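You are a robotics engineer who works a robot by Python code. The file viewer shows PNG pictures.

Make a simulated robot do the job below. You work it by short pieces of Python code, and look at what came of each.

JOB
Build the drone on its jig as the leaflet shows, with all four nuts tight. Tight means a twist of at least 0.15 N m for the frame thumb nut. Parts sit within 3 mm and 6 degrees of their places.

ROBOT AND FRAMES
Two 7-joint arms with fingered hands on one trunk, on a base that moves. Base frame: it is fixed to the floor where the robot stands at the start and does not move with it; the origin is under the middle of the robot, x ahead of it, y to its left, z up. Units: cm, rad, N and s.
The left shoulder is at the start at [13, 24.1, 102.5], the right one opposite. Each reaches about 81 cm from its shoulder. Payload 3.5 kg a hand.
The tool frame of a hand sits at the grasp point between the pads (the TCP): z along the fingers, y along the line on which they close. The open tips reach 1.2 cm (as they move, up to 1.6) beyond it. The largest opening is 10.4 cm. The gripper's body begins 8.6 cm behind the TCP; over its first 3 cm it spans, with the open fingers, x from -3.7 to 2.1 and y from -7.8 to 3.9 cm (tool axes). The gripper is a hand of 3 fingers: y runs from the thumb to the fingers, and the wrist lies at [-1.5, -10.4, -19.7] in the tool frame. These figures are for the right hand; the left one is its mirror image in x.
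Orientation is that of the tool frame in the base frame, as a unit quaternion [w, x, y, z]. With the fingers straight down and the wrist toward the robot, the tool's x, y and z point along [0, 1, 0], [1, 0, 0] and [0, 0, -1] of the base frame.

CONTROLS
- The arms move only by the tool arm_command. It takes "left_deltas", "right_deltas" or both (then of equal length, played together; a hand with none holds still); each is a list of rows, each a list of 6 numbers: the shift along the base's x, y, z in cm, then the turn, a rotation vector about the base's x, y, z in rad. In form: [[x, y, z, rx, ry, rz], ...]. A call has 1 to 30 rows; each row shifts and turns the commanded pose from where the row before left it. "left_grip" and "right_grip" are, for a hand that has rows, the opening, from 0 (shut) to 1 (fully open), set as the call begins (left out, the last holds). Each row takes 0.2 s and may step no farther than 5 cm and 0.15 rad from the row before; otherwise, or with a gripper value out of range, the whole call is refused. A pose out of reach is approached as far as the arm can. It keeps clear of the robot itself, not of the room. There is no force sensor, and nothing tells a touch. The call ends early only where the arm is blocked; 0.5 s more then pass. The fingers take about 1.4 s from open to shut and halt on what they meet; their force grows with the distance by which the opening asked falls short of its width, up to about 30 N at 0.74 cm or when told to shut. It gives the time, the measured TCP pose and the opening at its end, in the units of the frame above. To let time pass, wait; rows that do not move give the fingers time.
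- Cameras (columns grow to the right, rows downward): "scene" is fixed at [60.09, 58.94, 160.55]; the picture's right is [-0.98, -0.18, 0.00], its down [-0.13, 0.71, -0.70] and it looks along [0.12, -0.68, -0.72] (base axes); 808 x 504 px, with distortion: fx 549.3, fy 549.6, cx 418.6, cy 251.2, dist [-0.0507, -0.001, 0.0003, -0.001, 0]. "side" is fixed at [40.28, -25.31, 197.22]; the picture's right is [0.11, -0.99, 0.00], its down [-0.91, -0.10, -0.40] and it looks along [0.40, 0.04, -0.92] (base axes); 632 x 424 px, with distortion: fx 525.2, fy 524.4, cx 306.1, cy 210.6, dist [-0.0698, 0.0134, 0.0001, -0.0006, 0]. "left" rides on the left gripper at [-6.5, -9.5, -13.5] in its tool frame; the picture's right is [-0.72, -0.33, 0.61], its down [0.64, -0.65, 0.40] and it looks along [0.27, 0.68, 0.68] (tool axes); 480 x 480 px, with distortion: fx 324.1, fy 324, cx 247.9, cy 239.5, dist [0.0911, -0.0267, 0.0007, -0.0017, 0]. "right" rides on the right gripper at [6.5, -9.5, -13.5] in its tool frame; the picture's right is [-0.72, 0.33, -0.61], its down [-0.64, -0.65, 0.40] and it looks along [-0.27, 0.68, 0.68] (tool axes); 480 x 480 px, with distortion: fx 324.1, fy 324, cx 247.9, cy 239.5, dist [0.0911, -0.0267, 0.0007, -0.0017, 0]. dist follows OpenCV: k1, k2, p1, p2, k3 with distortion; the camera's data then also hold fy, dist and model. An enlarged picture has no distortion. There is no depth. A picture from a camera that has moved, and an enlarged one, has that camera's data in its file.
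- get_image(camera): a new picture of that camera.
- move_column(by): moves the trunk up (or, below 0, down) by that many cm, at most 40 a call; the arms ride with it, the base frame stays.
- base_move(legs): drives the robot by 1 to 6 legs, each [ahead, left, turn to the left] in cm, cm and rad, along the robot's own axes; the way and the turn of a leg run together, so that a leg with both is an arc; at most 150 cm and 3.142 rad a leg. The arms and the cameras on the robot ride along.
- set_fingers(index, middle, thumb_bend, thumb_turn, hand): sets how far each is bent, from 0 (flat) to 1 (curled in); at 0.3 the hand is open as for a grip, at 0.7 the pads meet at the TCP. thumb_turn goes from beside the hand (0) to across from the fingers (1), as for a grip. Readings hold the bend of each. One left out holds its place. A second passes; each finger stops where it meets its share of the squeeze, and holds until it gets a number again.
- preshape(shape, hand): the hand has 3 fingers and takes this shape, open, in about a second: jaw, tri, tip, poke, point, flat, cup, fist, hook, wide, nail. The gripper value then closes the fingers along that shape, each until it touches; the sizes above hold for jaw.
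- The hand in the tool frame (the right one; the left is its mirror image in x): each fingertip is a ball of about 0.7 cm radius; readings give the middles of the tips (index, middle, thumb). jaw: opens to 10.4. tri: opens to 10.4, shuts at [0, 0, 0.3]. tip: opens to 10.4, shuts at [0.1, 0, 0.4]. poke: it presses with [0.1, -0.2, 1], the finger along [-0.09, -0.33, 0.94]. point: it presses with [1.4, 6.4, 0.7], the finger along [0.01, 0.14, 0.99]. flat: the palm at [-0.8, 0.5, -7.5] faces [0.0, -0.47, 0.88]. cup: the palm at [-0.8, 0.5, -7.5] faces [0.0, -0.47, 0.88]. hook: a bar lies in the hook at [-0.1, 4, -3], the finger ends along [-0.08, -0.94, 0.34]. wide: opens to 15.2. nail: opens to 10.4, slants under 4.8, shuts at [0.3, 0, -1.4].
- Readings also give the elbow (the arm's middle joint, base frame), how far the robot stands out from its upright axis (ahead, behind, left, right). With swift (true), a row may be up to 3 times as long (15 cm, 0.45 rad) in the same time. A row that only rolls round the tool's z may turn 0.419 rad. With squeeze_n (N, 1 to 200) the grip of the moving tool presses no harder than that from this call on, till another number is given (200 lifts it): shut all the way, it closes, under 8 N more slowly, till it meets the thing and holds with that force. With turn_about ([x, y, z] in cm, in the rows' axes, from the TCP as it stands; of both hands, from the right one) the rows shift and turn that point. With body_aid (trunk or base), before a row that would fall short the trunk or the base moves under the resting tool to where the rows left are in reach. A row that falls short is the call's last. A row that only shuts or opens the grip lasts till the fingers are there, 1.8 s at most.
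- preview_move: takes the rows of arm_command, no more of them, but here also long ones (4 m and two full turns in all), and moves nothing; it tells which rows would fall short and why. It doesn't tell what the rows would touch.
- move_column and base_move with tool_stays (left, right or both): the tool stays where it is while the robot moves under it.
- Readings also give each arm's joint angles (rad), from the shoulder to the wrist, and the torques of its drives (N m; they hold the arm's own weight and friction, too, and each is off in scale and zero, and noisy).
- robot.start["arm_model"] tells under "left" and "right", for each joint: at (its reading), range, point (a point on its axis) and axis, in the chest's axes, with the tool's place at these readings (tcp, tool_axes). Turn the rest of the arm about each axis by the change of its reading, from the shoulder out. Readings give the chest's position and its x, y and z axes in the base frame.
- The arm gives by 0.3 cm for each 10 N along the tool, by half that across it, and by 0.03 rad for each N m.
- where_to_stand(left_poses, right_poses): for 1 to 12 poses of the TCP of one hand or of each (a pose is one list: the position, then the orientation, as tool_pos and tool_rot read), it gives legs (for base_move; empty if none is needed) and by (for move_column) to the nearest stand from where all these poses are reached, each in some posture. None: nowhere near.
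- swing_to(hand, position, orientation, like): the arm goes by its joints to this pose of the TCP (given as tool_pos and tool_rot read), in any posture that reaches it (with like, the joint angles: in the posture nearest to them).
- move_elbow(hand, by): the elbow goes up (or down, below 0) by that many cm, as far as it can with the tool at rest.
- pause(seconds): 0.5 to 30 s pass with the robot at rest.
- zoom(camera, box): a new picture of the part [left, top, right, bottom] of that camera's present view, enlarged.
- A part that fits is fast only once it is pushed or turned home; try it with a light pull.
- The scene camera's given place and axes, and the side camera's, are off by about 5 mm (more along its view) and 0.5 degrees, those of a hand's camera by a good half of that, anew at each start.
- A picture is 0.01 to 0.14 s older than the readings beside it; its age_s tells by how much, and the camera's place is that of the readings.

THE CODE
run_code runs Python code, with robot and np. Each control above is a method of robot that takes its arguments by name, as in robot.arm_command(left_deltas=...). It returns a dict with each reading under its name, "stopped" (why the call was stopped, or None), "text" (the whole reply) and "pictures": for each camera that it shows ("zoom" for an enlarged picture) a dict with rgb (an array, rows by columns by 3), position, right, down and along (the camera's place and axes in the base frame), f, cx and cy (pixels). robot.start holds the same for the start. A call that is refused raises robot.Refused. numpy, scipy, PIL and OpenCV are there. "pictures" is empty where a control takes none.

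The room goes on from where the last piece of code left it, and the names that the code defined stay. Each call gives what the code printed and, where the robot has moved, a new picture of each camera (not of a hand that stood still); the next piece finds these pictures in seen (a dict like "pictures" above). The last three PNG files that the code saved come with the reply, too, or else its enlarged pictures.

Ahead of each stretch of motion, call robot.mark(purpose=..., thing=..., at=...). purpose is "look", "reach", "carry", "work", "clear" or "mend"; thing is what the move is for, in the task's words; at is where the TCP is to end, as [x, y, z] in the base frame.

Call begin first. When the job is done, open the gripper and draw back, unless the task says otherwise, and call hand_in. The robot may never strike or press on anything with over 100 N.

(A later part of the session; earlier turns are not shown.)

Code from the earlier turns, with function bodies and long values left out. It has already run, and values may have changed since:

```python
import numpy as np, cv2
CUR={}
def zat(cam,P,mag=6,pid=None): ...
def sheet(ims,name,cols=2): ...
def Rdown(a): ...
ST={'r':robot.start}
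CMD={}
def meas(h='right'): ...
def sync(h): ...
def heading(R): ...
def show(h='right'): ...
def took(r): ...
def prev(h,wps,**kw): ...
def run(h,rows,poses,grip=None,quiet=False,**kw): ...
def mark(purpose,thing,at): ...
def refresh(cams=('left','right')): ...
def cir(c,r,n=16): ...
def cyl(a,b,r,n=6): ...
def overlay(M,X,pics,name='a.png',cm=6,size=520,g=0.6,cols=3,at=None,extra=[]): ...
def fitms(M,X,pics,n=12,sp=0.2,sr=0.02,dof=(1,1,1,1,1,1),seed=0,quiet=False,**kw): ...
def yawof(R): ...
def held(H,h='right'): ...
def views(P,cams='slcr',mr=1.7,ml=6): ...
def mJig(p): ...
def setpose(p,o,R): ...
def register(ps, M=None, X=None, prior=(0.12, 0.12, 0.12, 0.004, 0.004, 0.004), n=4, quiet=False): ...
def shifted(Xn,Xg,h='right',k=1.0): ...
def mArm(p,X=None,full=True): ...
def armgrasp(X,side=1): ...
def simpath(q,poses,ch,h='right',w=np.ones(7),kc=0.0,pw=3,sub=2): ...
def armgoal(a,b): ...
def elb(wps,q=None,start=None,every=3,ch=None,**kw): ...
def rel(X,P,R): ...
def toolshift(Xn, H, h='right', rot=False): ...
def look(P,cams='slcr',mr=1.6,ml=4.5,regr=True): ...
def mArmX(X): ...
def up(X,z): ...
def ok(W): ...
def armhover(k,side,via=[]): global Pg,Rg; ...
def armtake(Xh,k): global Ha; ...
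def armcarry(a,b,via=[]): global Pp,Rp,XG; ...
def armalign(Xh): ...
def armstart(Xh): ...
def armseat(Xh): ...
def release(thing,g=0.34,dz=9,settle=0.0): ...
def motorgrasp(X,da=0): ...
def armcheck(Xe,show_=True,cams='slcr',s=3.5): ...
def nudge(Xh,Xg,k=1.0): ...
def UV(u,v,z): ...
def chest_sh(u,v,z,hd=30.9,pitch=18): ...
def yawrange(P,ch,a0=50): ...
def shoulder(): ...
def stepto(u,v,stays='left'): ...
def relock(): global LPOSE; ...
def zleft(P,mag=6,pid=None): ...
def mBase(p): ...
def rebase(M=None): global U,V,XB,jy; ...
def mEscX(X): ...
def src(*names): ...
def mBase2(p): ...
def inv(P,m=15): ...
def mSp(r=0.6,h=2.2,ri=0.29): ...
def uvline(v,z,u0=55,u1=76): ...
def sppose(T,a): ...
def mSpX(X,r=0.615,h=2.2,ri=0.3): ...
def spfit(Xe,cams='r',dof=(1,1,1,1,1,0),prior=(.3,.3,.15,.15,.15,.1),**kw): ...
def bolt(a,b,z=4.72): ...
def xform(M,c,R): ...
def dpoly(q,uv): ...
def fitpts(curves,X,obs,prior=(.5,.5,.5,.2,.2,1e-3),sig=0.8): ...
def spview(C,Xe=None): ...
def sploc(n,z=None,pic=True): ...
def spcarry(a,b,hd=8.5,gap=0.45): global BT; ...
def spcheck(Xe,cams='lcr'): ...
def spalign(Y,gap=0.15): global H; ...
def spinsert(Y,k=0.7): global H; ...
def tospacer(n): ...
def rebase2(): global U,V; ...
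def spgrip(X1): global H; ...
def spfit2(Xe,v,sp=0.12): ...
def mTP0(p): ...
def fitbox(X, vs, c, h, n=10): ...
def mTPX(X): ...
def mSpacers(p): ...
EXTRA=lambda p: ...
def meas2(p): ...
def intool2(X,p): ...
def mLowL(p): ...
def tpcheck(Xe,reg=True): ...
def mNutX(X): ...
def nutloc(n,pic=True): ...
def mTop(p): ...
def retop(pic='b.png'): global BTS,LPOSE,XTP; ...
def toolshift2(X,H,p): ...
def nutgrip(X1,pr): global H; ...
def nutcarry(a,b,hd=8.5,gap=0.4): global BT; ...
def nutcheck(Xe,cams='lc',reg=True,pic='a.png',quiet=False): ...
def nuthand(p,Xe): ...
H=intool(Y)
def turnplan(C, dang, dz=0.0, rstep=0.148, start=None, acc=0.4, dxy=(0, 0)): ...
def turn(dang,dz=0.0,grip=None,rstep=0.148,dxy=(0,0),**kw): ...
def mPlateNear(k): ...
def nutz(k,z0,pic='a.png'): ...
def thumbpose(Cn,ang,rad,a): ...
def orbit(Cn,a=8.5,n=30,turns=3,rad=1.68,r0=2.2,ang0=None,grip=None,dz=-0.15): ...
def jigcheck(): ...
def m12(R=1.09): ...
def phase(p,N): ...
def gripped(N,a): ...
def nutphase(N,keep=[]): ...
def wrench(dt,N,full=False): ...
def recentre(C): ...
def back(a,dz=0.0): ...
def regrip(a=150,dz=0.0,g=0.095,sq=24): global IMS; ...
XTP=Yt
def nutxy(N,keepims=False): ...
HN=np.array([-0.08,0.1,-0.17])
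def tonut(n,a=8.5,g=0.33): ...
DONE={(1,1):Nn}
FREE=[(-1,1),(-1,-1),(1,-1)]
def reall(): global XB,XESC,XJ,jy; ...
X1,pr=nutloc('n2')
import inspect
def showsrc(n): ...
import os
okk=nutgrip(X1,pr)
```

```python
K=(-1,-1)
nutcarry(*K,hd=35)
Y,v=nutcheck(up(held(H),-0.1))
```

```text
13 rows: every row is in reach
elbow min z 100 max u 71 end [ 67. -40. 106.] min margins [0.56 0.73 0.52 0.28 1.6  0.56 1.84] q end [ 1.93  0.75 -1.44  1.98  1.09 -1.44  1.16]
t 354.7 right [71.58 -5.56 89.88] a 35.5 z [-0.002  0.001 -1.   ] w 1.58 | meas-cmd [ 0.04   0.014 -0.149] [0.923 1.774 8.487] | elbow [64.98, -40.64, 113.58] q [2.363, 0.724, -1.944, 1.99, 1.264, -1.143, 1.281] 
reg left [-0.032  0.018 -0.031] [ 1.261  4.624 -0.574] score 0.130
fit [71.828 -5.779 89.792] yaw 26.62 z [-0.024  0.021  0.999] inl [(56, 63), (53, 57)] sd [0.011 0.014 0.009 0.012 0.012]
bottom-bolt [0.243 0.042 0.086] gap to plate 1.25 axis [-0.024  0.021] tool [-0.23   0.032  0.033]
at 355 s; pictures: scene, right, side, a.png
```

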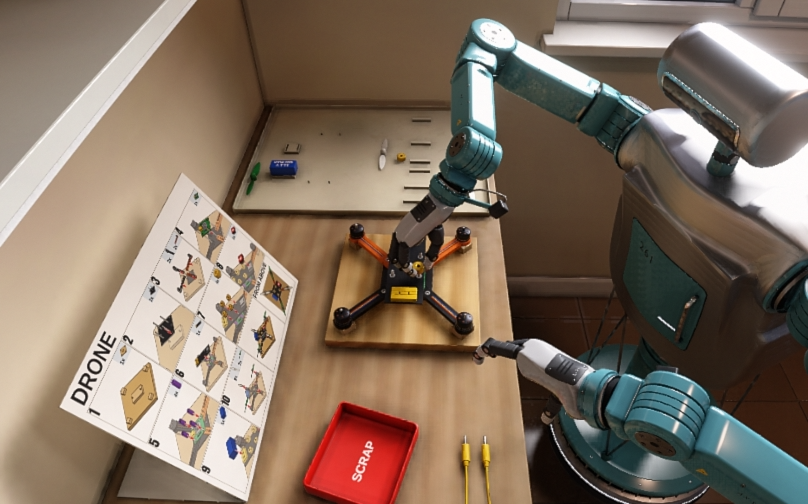

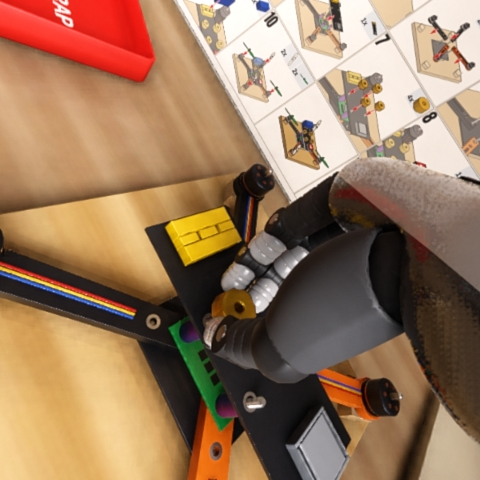

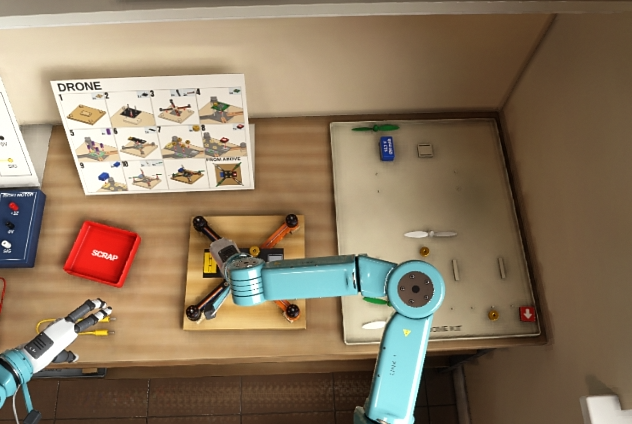

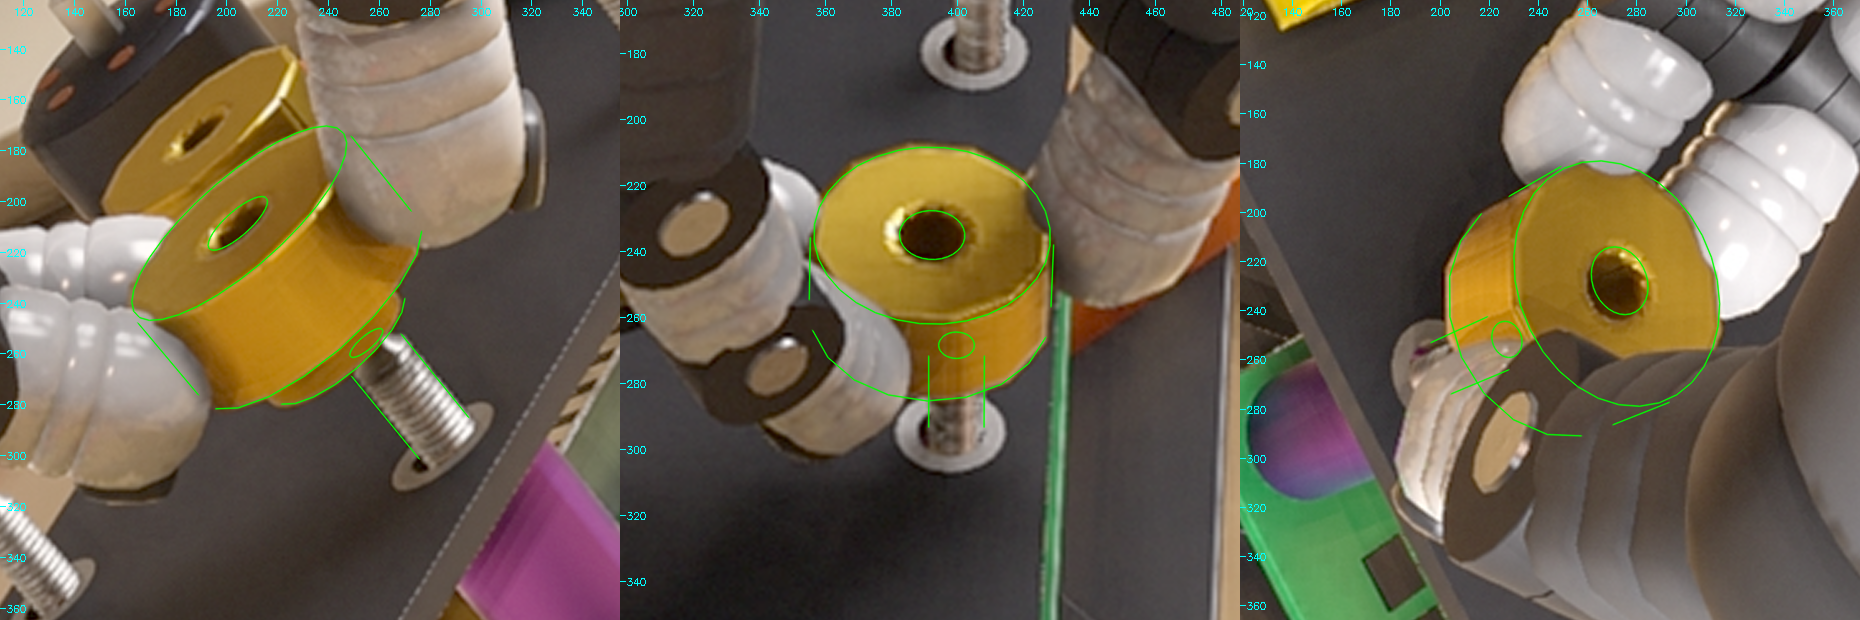

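```python
def nutcheck2(Xe,k,cams='lc',pic='a.png'):
    refresh(); C=Xe[0]-[0,0,1]; v=dict(zip('lcr',views(C,'lcr',mr=2.5,ml=6)))
    lb=zleft(XTP[0]+[0,0,0.5],4); register([v['l'],lb],mPlateNear(None),XTP,prior=(.1,.1,.1,.002,.002,.002),n=8)
    Y=fitms(mNutX(Xe),Xe,[v[c] for c in cams],dof=(1,1,1,1,1,0),n=20,sp=0.1,sr=0.03,prior=(.3,.3,.3,.1,.1,.1),rng=(0.15,0.1,0.06,0.04))
    Mb=[cyl((0,0,-1.0),(0,0,-0.55),0.25,8),cir((0,0,-1.14),0.49,24)]
    Bx=fitms(Mb,(BTS[k],np.eye(3)),[v[c] for c in cams],dof=(1,1,0,0,0,0),n=8,sp=0.05,rng=(0.1,0.06,0.04),prior=(.08,.08,.08,1,1,1))
    B=Y[0]-1.4*Y[1][:,2]; print('bolt seen - BTS',Bx[0]-BTS[k]); print('bottom-bolt',B-Bx[0],'gap to plate %.2f'%(B[2]-XTP[0][2]),'axis',Y[1][:2,2],'tool',intool2(Y,v['r'])[0])
    if pic: overlay(mNutX(Y),Y,list(v.values()),name=pic,cm=2.8,size=620,at=Y[0]-[0,0,1],extra=[(Mb+[cir((0,0,0),0.16)],Bx)])
    return Y,v,B-Bx[0]
Y,v,e=nutcheck2(Y,K)
```

```text
reg left [-0.035  0.028 -0.022] [ 1.674  1.448 -1.932] score 0.118
fit [71.824 -5.789 89.786] yaw 26.62 z [-0.026  0.022  0.999] inl [(55, 61), (48, 57)] sd [0.012 0.014 0.01  0.012 0.012]
fit [71.636 -5.843 88.306] yaw 0.00 z [0. 0. 1.] inl [(27, 39), (32, 39)] sd [0.011 0.013]
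bolt seen - BTS [0.017 0.008 0.   ]
bottom-bolt [0.224 0.023 0.08 ] gap to plate 1.24 axis [-0.026  0.022] tool [-0.236  0.023  0.039]
at 355 s; pictures: a.png
```

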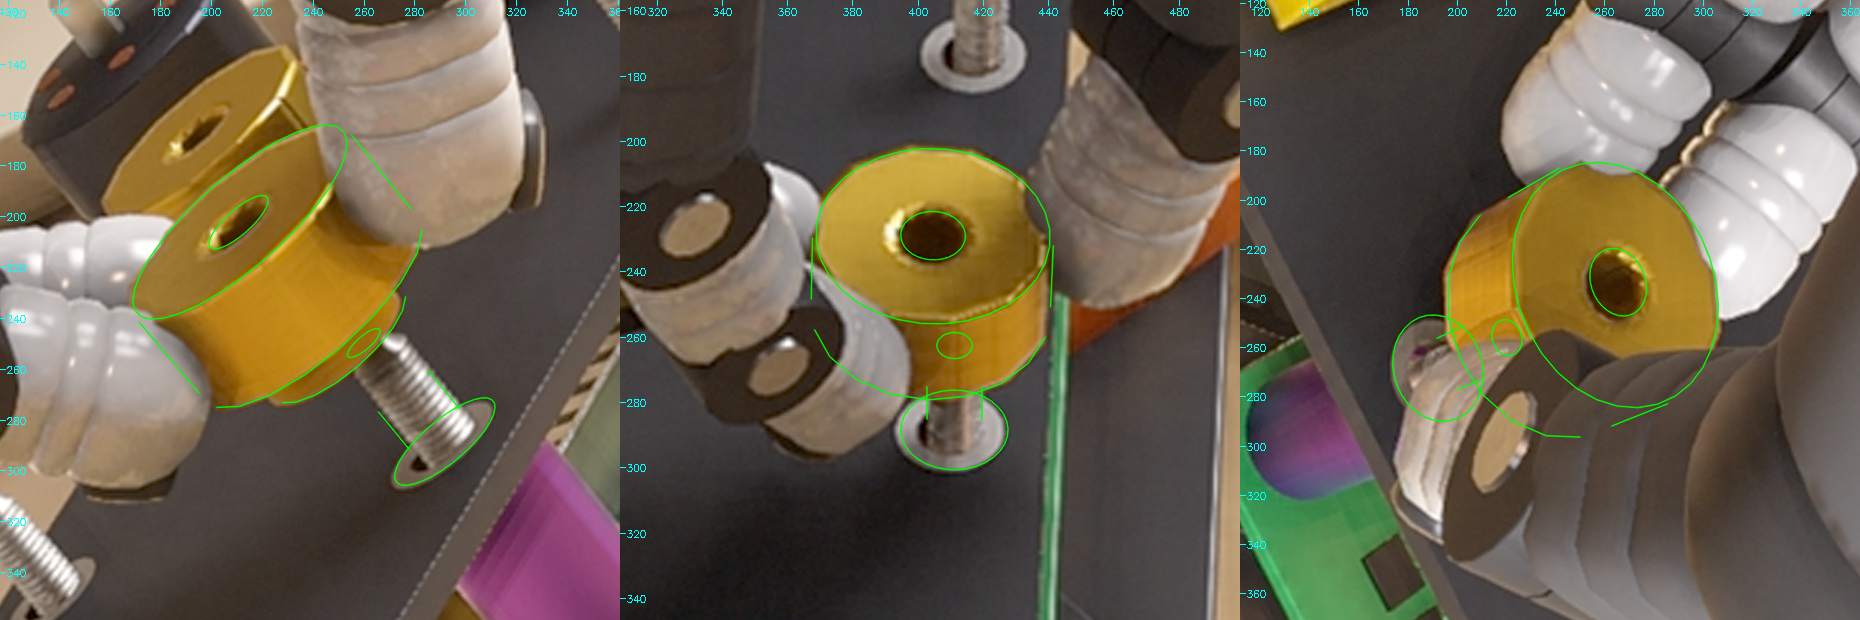

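```python
P,Rc=CMD['right']; d=np.array([-0.27,-0.05,0])
rows=[[*map(float,d),0,0,0],[0,0,-0.05,0,0,0],[0,0,-0.25,0,0,0],[0,0,-0.35,0,0,0],[0,0,-0.3,0,0,0]]
poses=[(P,Rc)]
for r_ in rows: poses.append((poses[-1][0]+r_[:3],Rc))
run('right',rows,poses)
Y,v=nutcheck((Y[0]+d+[0,0,-0.95],np.eye(3)),reg=False); z=nutz(K,Y[0][2],pic=None)
W=[(CMD['right'][0],Rdown(a)) for a in (-30,-95)]; prev('right',W)
W=[(CMD['right'][0],Rdown(a)) for a in (100,152)]; prev('right',W);
```

```text
t 356.0 right [71.41 -5.73 89.05] a 35.5 z [-0.002  0.001 -1.   ] w 1.54 | meas-cmd [ 0.14  -0.106 -0.029] [0.923 1.774 8.487] | elbow [65.14, -40.52, 112.94] q [2.346, 0.73, -1.948, 2.011, 1.236, -1.14, 1.304] 
fit [71.551 -5.866 88.976] yaw 0.08 z [-0.032  0.028  0.999] inl [(54, 60), (52, 56)] sd [0.012 0.014 0.01  0.012 0.012]
bottom-bolt [-0.023 -0.054 -0.729] gap to plate 0.43 axis [-0.032  0.028] tool [-0.168 -0.019 -0.078]
gap 0.381
20 rows: every row is in reach
18 rows: every row is in reach
at 356 s; pictures: scene, right, side, a.png
```

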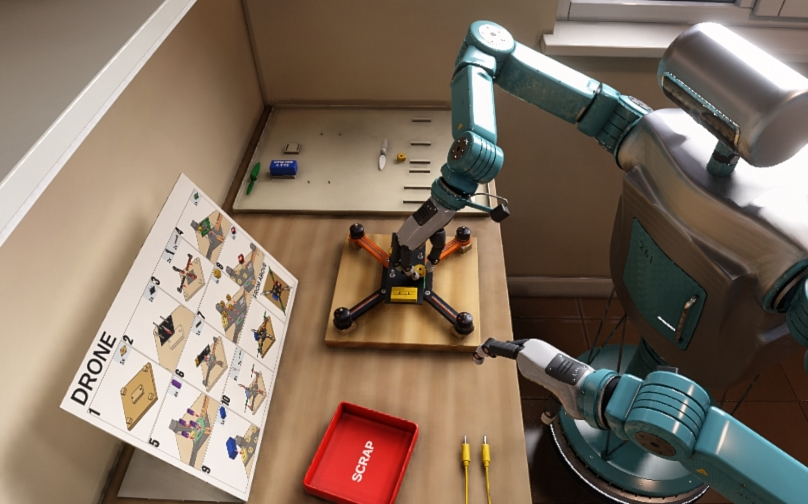

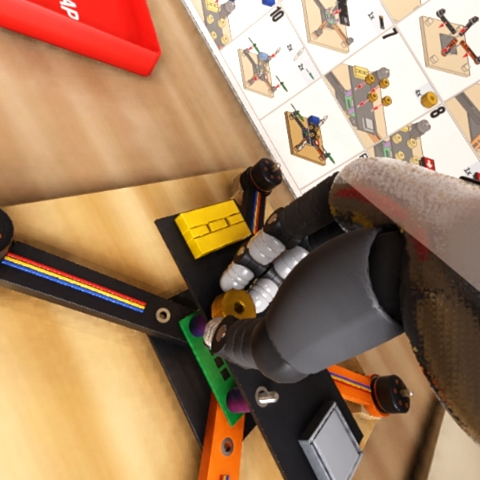

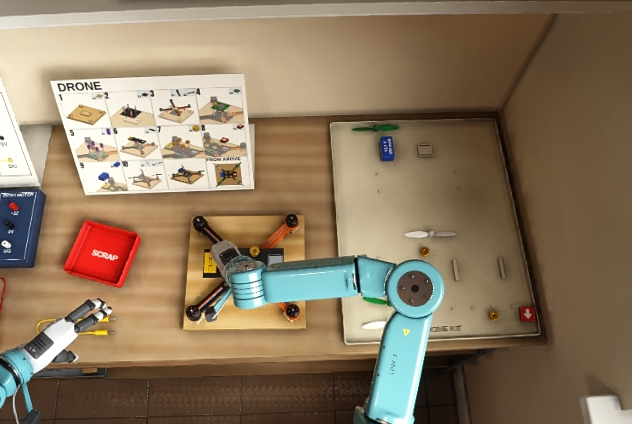

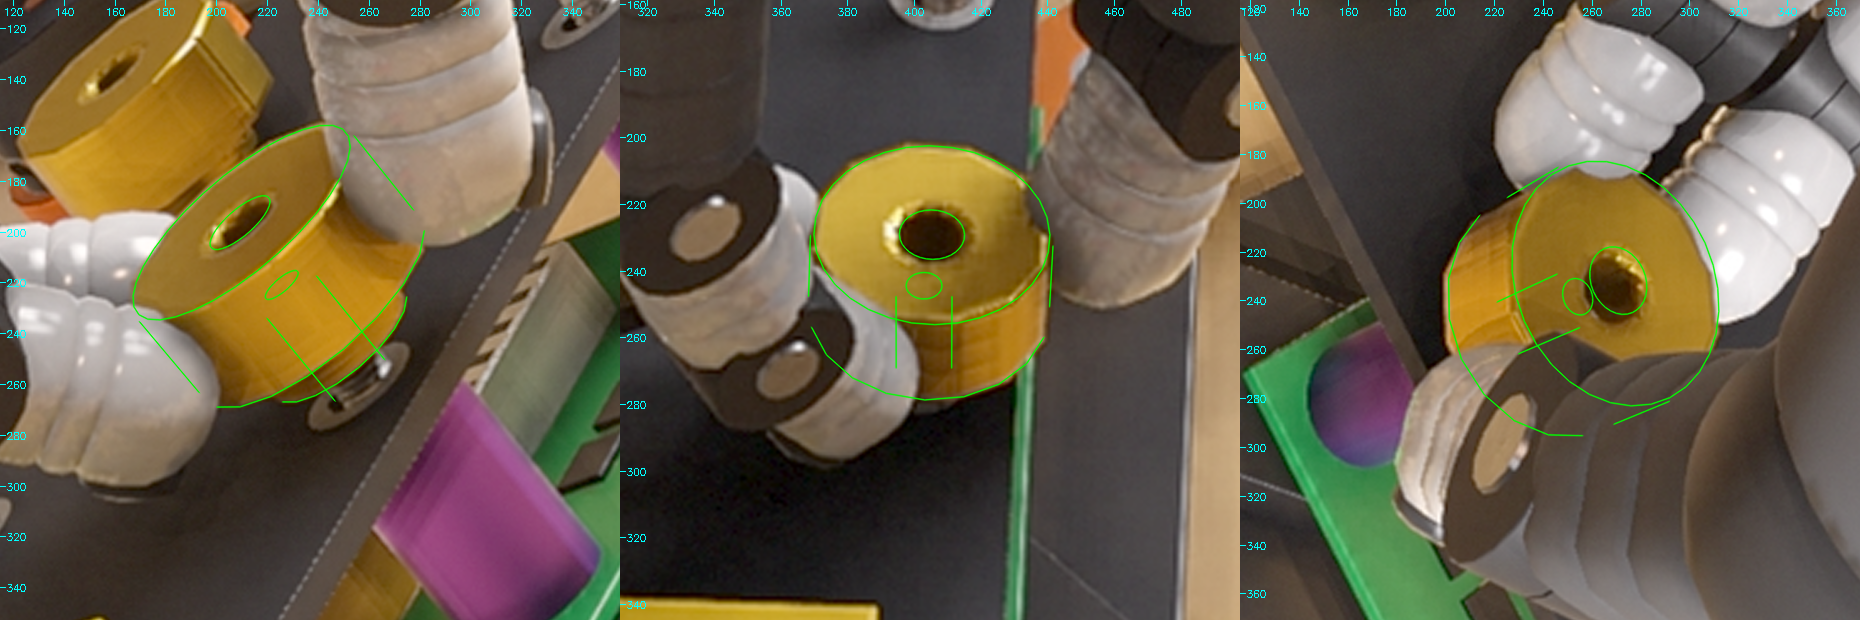

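```python
HC=np.array([-0.15,0.03,0]); CC=np.array([71.53,-5.83,0]); Nh=np.array([71.59,-5.86,88.8]); IMS=[]
mark('work','thumb nut',CMD['right'][0]-[0,0,0.3])
P,Rc=CMD['right']; print(recentre(CC))
turn(-125,dz=-0.22,dxy=recentre(CC))
z=nutz(K,88.8); Nh[2]=z; nutphase(Nh); sheet(IMS,'b.png'); print(ST['r']['right_fingertips'])
```

```text
[ 0.149 -0.1  ]
t 359.8 right [71.66 -5.89 89.  ] a -90.0 z [ 0.  0. -1.] w 1.51 | meas-cmd [-0.02  -0.09   0.141] [0. 0. 0.] | elbow [61.27, -21.88, 112.84] q [2.265, 0.077, -2.121, 1.058, 2.019, -1.983, 2.892] 
gap 0.208
  a -90.0 phase 20 in-hand 20.0 tool [-0.284 -0.099  0.047]
[[0.56, 1.24, 0.38], [-1.08, 1.43, 0.36], [0.1, -1.7, 0.33]]
at 360 s; pictures: scene, right, side, a.png, b.png
```

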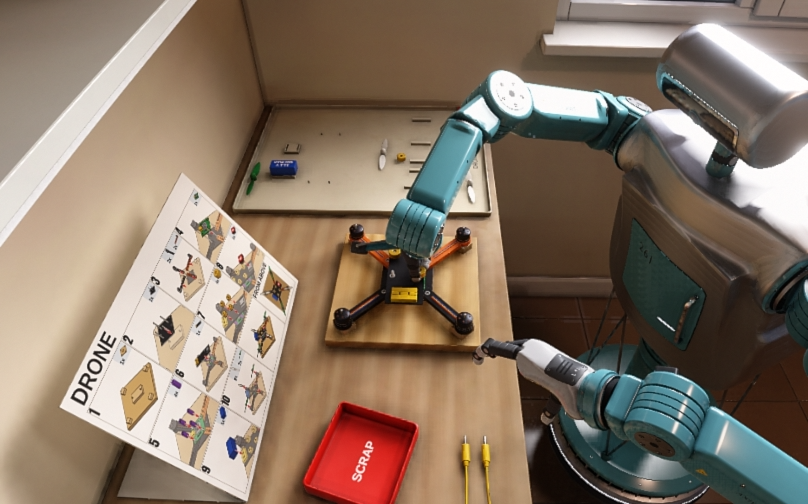

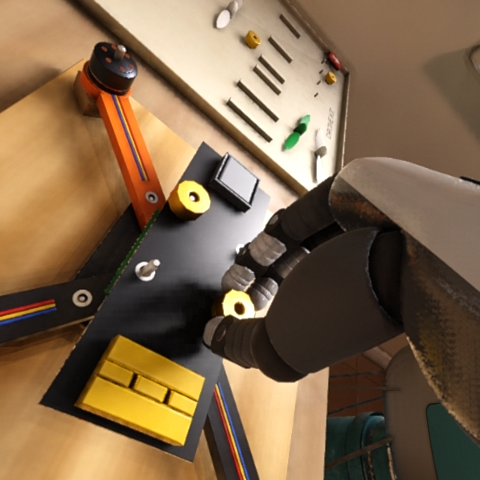

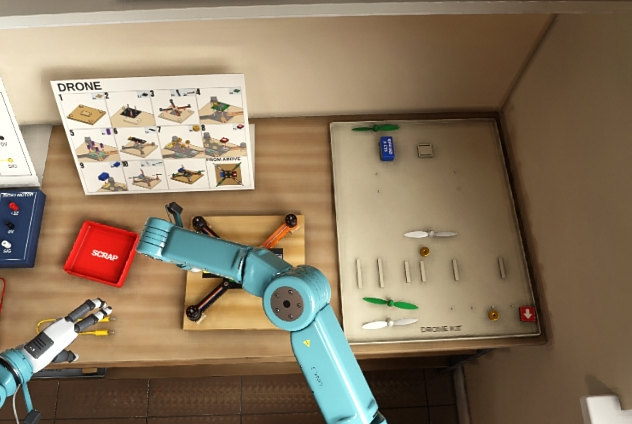

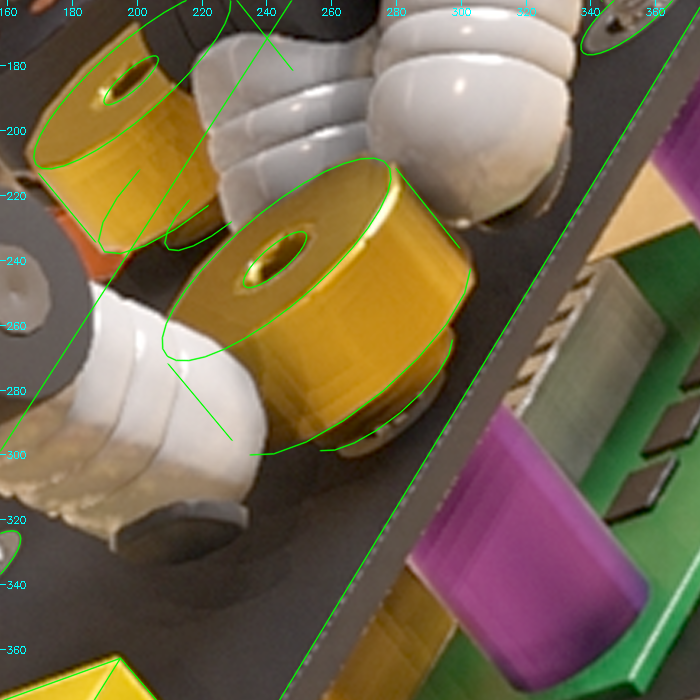

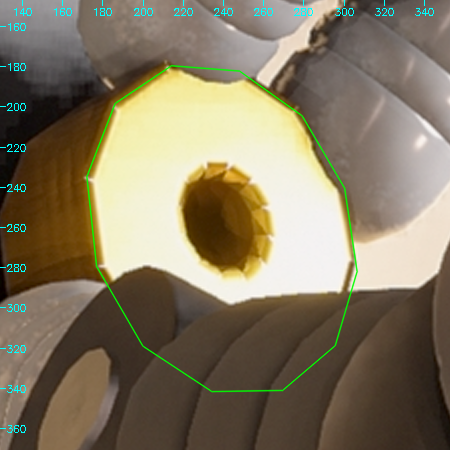

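```python
def zmeas():
    refresh(('right',)); return 0.5*(meas()[0][2]+meas2(CUR['right'])[0][2])
def ret(a,ztop,g=0.27,rstep=0.28):
    # open and swing back to heading a; TCP to end 0.13 over the nut's top
    P,Rc=CMD['right']; d=(a-heading(Rc))%360; dz=float(np.clip(ztop+0.15-zmeas(),-0.25,0.25))
    rows,poses=turnplan(P+Rc@HC,d,dz,rstep,dxy=recentre(CC)); return run('right',[[0]*6]+rows,[poses[0]]+poses,g,swift=True)
def stroke(d,g=0.11,sq=13,rstep=0.148,dz=None):
    P,Rc=CMD['right']; rows,poses=turnplan(P+Rc@HC,d,0.075*d/360 if dz is None else dz,rstep); rows=[[0]*6]+rows; poses=[poses[0]]+poses
    assert len(rows)<=30,len(rows)
    return run('right',rows,poses,g,squeeze_n=sq,**({'swift':True} if rstep>0.149 else {}))
HC=np.array([-0.08,0.05,0])
ret(150,88.75)
IMS=[]; nutphase(Nh); sheet(IMS,'b.png'); print(zmeas(),CMD['right'][0],ST['r']['right_fingertips'])
```

```text
t 364.7 right [71.54 -5.92 88.93] a 150.4 z [-0.004  0.002 -1.   ] w 2.65 | meas-cmd [0.007 0.004 0.071] [2.465 3.733 7.223] | elbow [66.81, -33.62, 106.71] q [2.009, 0.539, -1.632, 1.129, 2.318, -1.573, -1.482] 
  a 150.3 phase 21 in-hand 20.7 tool [-0.206  0.224  0.182]
88.93230791100189 [71.533 -5.924 88.859] [[0.59, 2.06, 0.38], [-1.11, 2.12, 0.48], [-0.06, -2.2, 0.29]]
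at 365 s; pictures: scene, right, side, b.png
```

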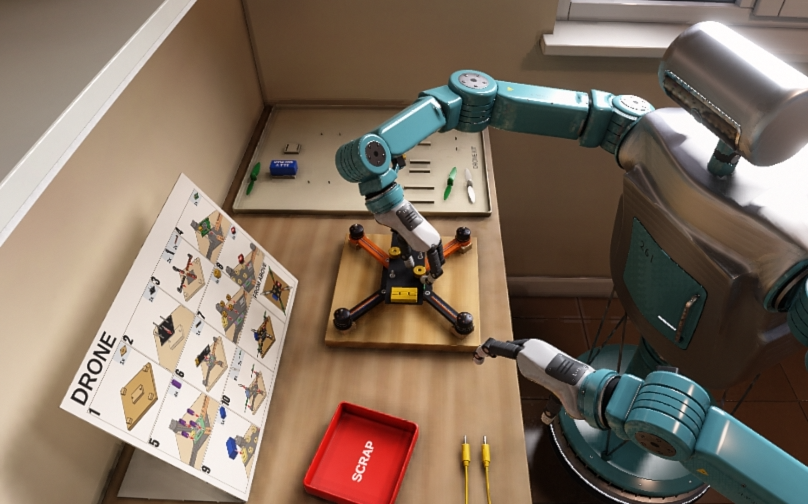

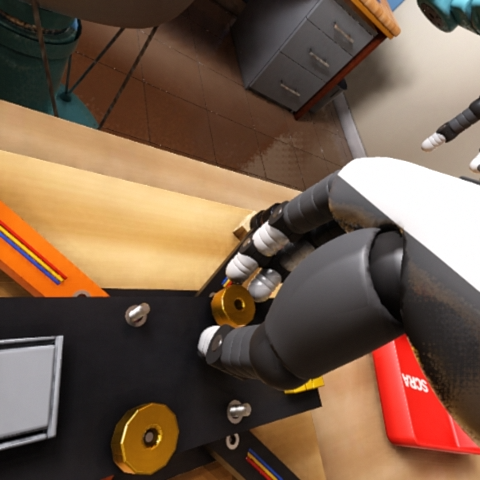

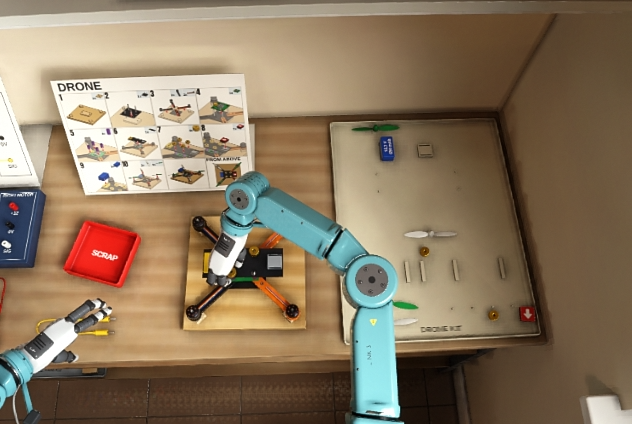

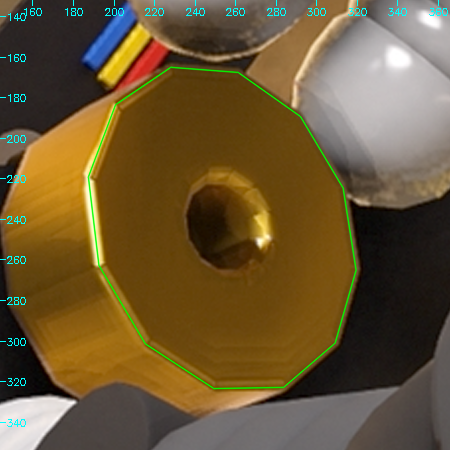

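```python
CC=np.array([71.45,-5.74,0])
def stroke(d,g=0.11,sq=13,rstep=0.18,dz=None):
    P,Rc=CMD['right']; s=np.r_[recentre(CC),0]; P1=P+s
    rows,poses=turnplan(P1+Rc@HC,d,0.075*d/360 if dz is None else dz,rstep,start=(P1,Rc)); rows=[[*map(float,s),0,0,0],[0]*6]+rows; poses=[(P,Rc),(P1,Rc)]+poses
    assert len(rows)<=30,len(rows)
    return run('right',rows,poses,g,squeeze_n=sq,**({'swift':True} if rstep>0.149 else {}))
stroke(-240)
TOT=125+240
z=nutz(K,88.72); Nh[2]=z; IMS=[]; nutphase(Nh); sheet(IMS,'b.png'); print(ST['r']['right_fingertips'],zmeas()); jigcheck();
```

```text
t 370.6 right [71.48 -5.73 88.87] a -90.0 z [ 0.004  0.002 -1.   ] w 1.57 | meas-cmd [-0.05  -0.04   0.061] [ 2. -4.  0.] | elbow [61.23, -21.53, 113.43] q [2.269, 0.068, -2.142, 1.058, 2.039, -1.967, 2.892] 
gap 0.158
  a -90.1 phase 7 in-hand 7.1 tool [-0.167  0.17   0.119]
[[0.7, 1.48, 0.42], [-1.11, 1.56, 0.23], [0.05, -1.39, 0.39]] 88.84649918240402
jig [-0.036  0.13   0.   ] 0.16
at 371 s; pictures: scene, right, side, a.png, b.png
```

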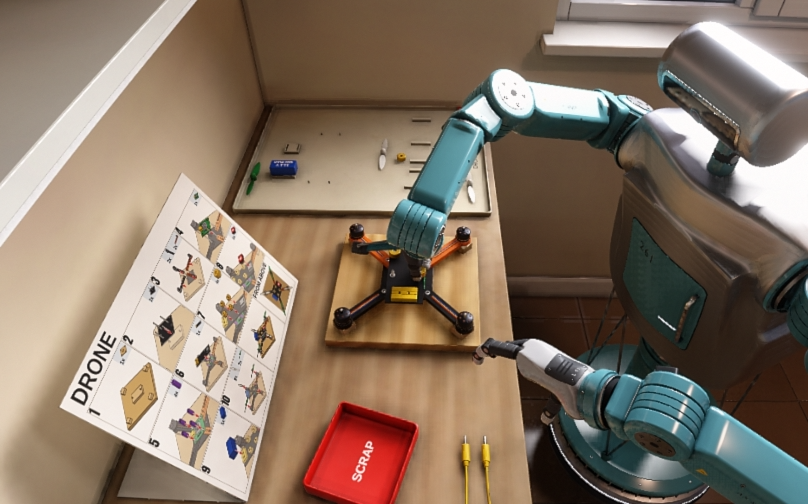

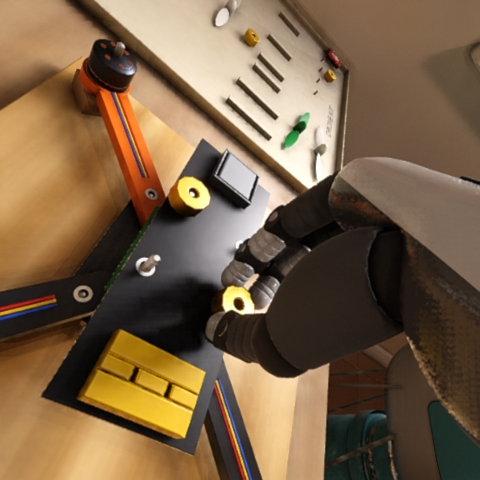

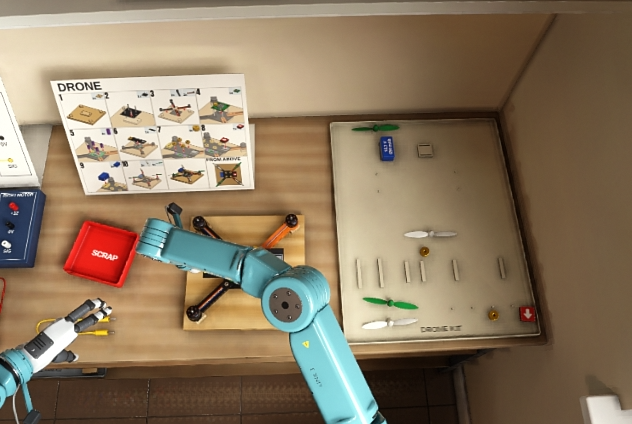

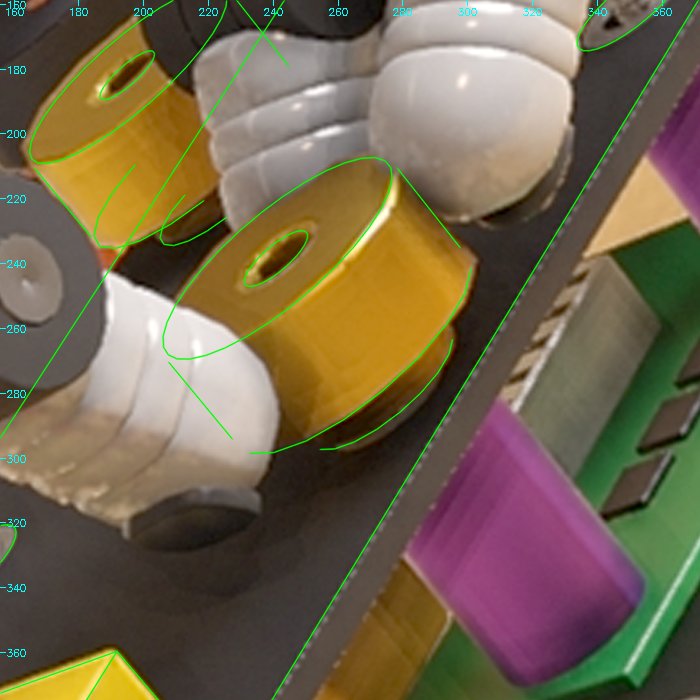

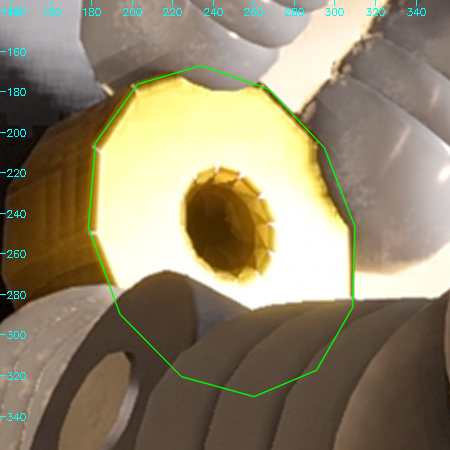

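```python
def frameshift(pic=None):
    vs=[zat('side',XTP[0],5),zat('scene',XTP[0],5)]
    Y=fitms(mTPX(XTP),XTP,vs,n=6,sp=0.08,sr=0.003,dof=(1,1,0,0,0,1),quiet=True); print('top shift',Y[0]-XTP[0],round(yawof(Y[1])-yawof(XTP[1]),2))
    refresh(('left',)); p=zleft(XTP[0]+[0,0,0.5],4); Z=fitms(mPlateNear(K),XTP,[p],n=6,sp=0.08,sr=0.003,dof=(1,1,0,0,0,1),quiet=True,prior=(.2,.2,.2,.01,.01,.01)); print('left cam shift',Z[0]-XTP[0],round(yawof(Z[1])-yawof(XTP[1]),2))
    if pic: overlay(mTPX(XTP),Y,vs,name=pic,cm=10,size=800)
    return Y
frameshift('a.png');
```

```text
top shift [ 0.004 -0.023  0.   ] 0.28
left cam shift [ 0.055 -0.13   0.   ] 0.08
at 371 s; pictures: a.png
```

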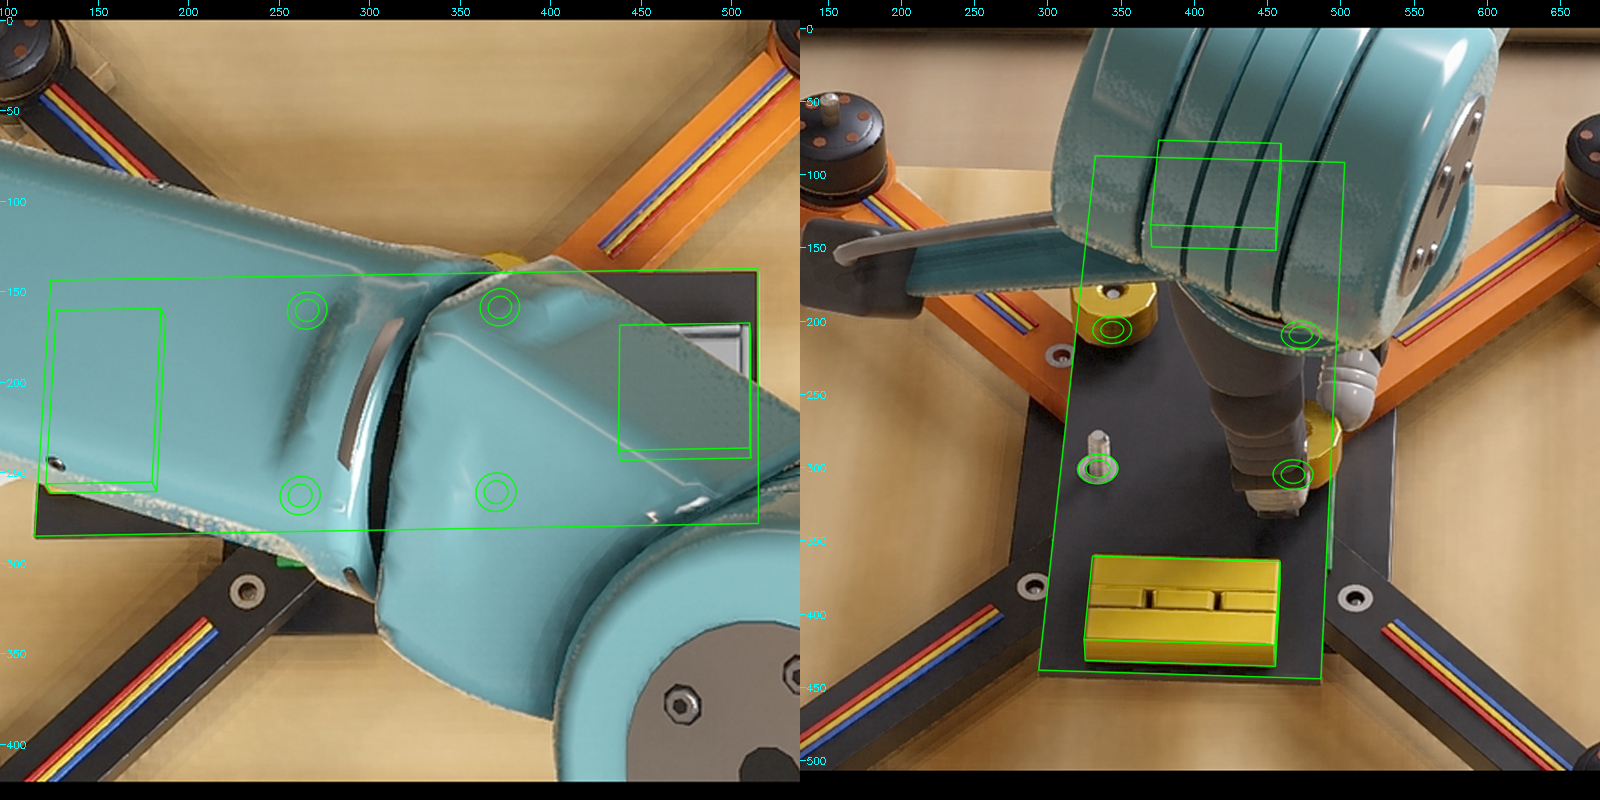

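```python
CC=np.array([71.47,-5.80,0]); IMS=[]
for i in range(3):
    if not ret(150,Nh[2]): break
    if not stroke(-240,g=0.12,sq=9): break
    TOT+=240
    z=nutz(K,Nh[2]-0.05); Nh[2]=z; nutphase(Nh); print(TOT,ST['r']['right_fingertips'],zmeas())
    if z-1.4-XTP[0][2]<0.0: break
sheet(IMS,'b.png',3); frameshift();
```

```text
t 375.4 right [71.3  -5.89 88.93] a 150.4 z [-0.004  0.007 -1.   ] w 2.84 | meas-cmd [-0.173  0.004  0.114] [6.924 3.998 6.218] | elbow [66.79, -34.03, 106.88] q [2.03, 0.545, -1.66, 1.141, 2.344, -1.559, -1.484] 
t 381.9 right [71.51 -5.75 88.91] a -89.9 z [-0.002  0.002 -1.   ] w 1.61 | meas-cmd [-0.04  -0.     0.144] [2. 2. 2.] | elbow [60.97, -21.08, 113.94] q [2.297, 0.047, -2.208, 1.049, 2.094, -1.936, 2.866] 
gap 0.097
  a -90.1 phase 15 in-hand 15.1 tool [-0.057 -0.045  0.1  ]
605 [[0.73, 1.41, 0.37], [-1.05, 1.45, 0.26], [0.13, -1.55, 0.34]] 88.82635047152183
t 386.8 right [71.48 -6.02 88.97] a 150.2 z [-0.006  0.006 -1.   ] w 2.78 | meas-cmd [ 0.007 -0.126  0.237] [5.93  5.734 2.759] | elbow [66.8, -33.73, 107.08] q [2.046, 0.545, -1.674, 1.143, 2.356, -1.553, -1.482] 
t 393.0 right [71.55 -5.85 88.92] a -90.5 z [-0.    -0.002 -1.   ] w 1.52 | meas-cmd [ 0.    -0.1    0.237] [-2.  0. -8.] | elbow [61.14, -21.29, 113.53] q [2.306, 0.058, -2.189, 1.058, 2.087, -1.955, 2.88] 
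gap 0.057
  a -90.4 phase 18 in-hand 18.4 tool [-0.132 -0.031  0.117]
845 [[0.59, 1.41, 0.35], [-1.02, 1.38, 0.48], [-0.05, -1.54, 0.27]] 88.81985209425056
t 397.9 right [71.39 -5.86 88.91] a 149.8 z [-0.006  0.003 -1.   ] w 2.64 | meas-cmd [-0.083  0.034  0.294] [ 3.195  6.462 -2.706] | elbow [66.82, -33.74, 107.33] q [2.042, 0.538, -1.688, 1.133, 2.363, -1.548, -1.489] 
t 404.3 right [71.44 -5.82 88.9 ] a -90.1 z [-0.004  0.002 -1.   ] w 1.46 | meas-cmd [-0.11  -0.07   0.334] [ 2.  4. -2.] | elbow [61.28, -21.15, 113.83] q [2.3, 0.054, -2.197, 1.059, 2.091, -1.943, 2.875] 
gap 0.010
  a -90.2 phase 20 in-hand 20.2 tool [-0.068 -0.033  0.223]
1085 [[0.7, 1.45, 0.39], [-1.11, 1.35, 0.29], [-0.06, -1.64, 0.3]] 88.83922070095372
top shift [-0.007  0.104  0.   ] 0.13
left cam shift [-0.089  0.117  0.   ] 0.15
at 404 s; pictures: scene, side, a.png, b.png
```

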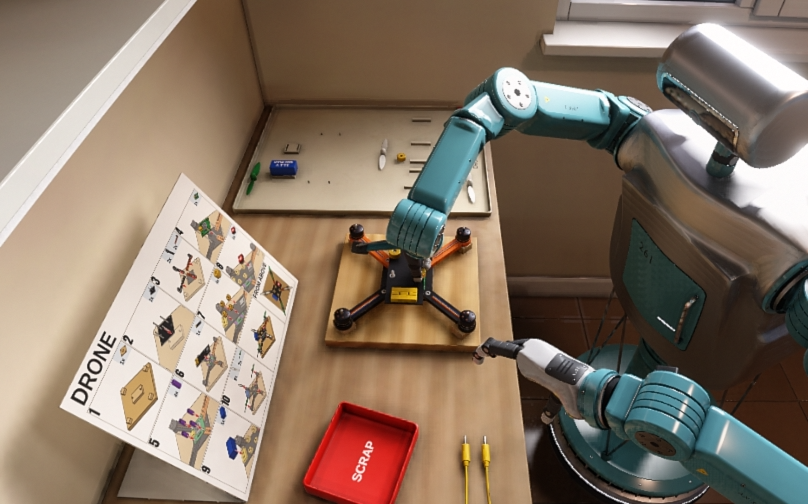

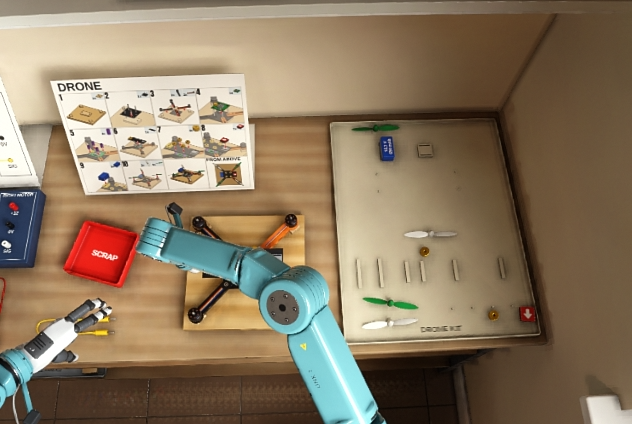

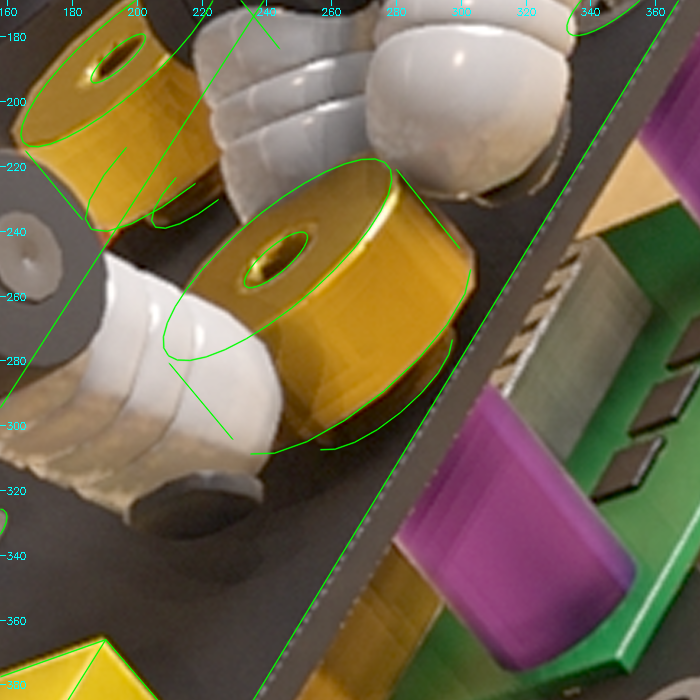

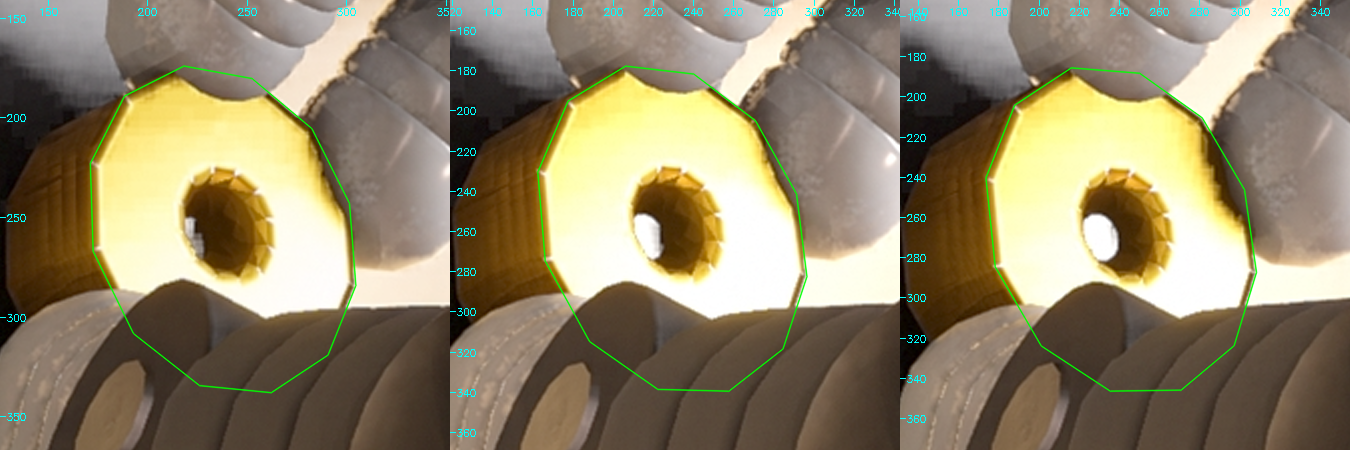

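```python
def run(h,rows,poses,grip=None,quiet=False,**kw):
    A=np.array(rows,float); c=np.round(np.cumsum(A[:,:3],0),2); A[:,:3]=np.round(np.diff(np.r_[[[0,0,0]],c],axis=0),2); rows=A.tolist()
    for i in range(0,len(rows),30):
        a={h+'_deltas':rows[i:i+30]}; 
        if grip is not None and i==0: a[h+'_grip']=float(grip)
        r=took(robot.arm_command(**a,**kw)); CMD[h]=poses[min(i+30,len(rows))]
        if r['stopped']: print('STOPPED',r['stopped']); show(h); sync(h); return False
    if not quiet: show(h)
    return True
P,Rc=CMD['right']; CMD['right']=(np.array([P[0]-0.04,P[1]-0.03,88.88]),Rc)
CC=np.array([71.44,-5.82,0]); HC=np.array([-0.03,0.05,0])
ret(150,88.45); IMS=[]; nutphase(Nh); print(zmeas())
stroke(-190,g=0.11,sq=13,dz=-0.03); TOT+=190
z=nutz(K,Nh[2]-0.04); Nh[2]=z; nutphase(Nh); print(TOT,ST['r']['right_fingertips'],zmeas()); sheet(IMS,'b.png',3)
```

```text
t 409.3 right [71.48 -6.   88.66] a 149.6 z [-0.009  0.004 -1.   ] w 2.57 | meas-cmd [ 0.012 -0.129  0.019] [ 3.927  9.194 -7.169] | elbow [66.87, -34.05, 106.45] q [2.026, 0.546, -1.667, 1.141, 2.346, -1.546, -1.48] 
  a 149.6 phase 21 in-hand 21.4 tool [-0.068  0.003 -0.077]
88.56923302171995
t 414.6 right [71.43 -5.7  88.58] a -40.2 z [-0.002  0.004 -1.   ] w 1.69 | meas-cmd [ 0.009  0.065 -0.031] [ 3.625  1.691 -3.519] | elbow [61.75, -26.48, 117.64] q [2.445, 0.218, -2.157, 1.6, 1.707, -1.642, 2.409] 
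gap 0.013
  a -40.4 phase 9 in-hand 19.4 tool [-0.149  0.054 -0.033]
1275 [[0.64, 1.46, 0.46], [-1.06, 1.51, 0.35], [-0.02, -1.49, 0.15]] 88.55273821357537
at 415 s; pictures: scene, right, side, a.png, b.png
```

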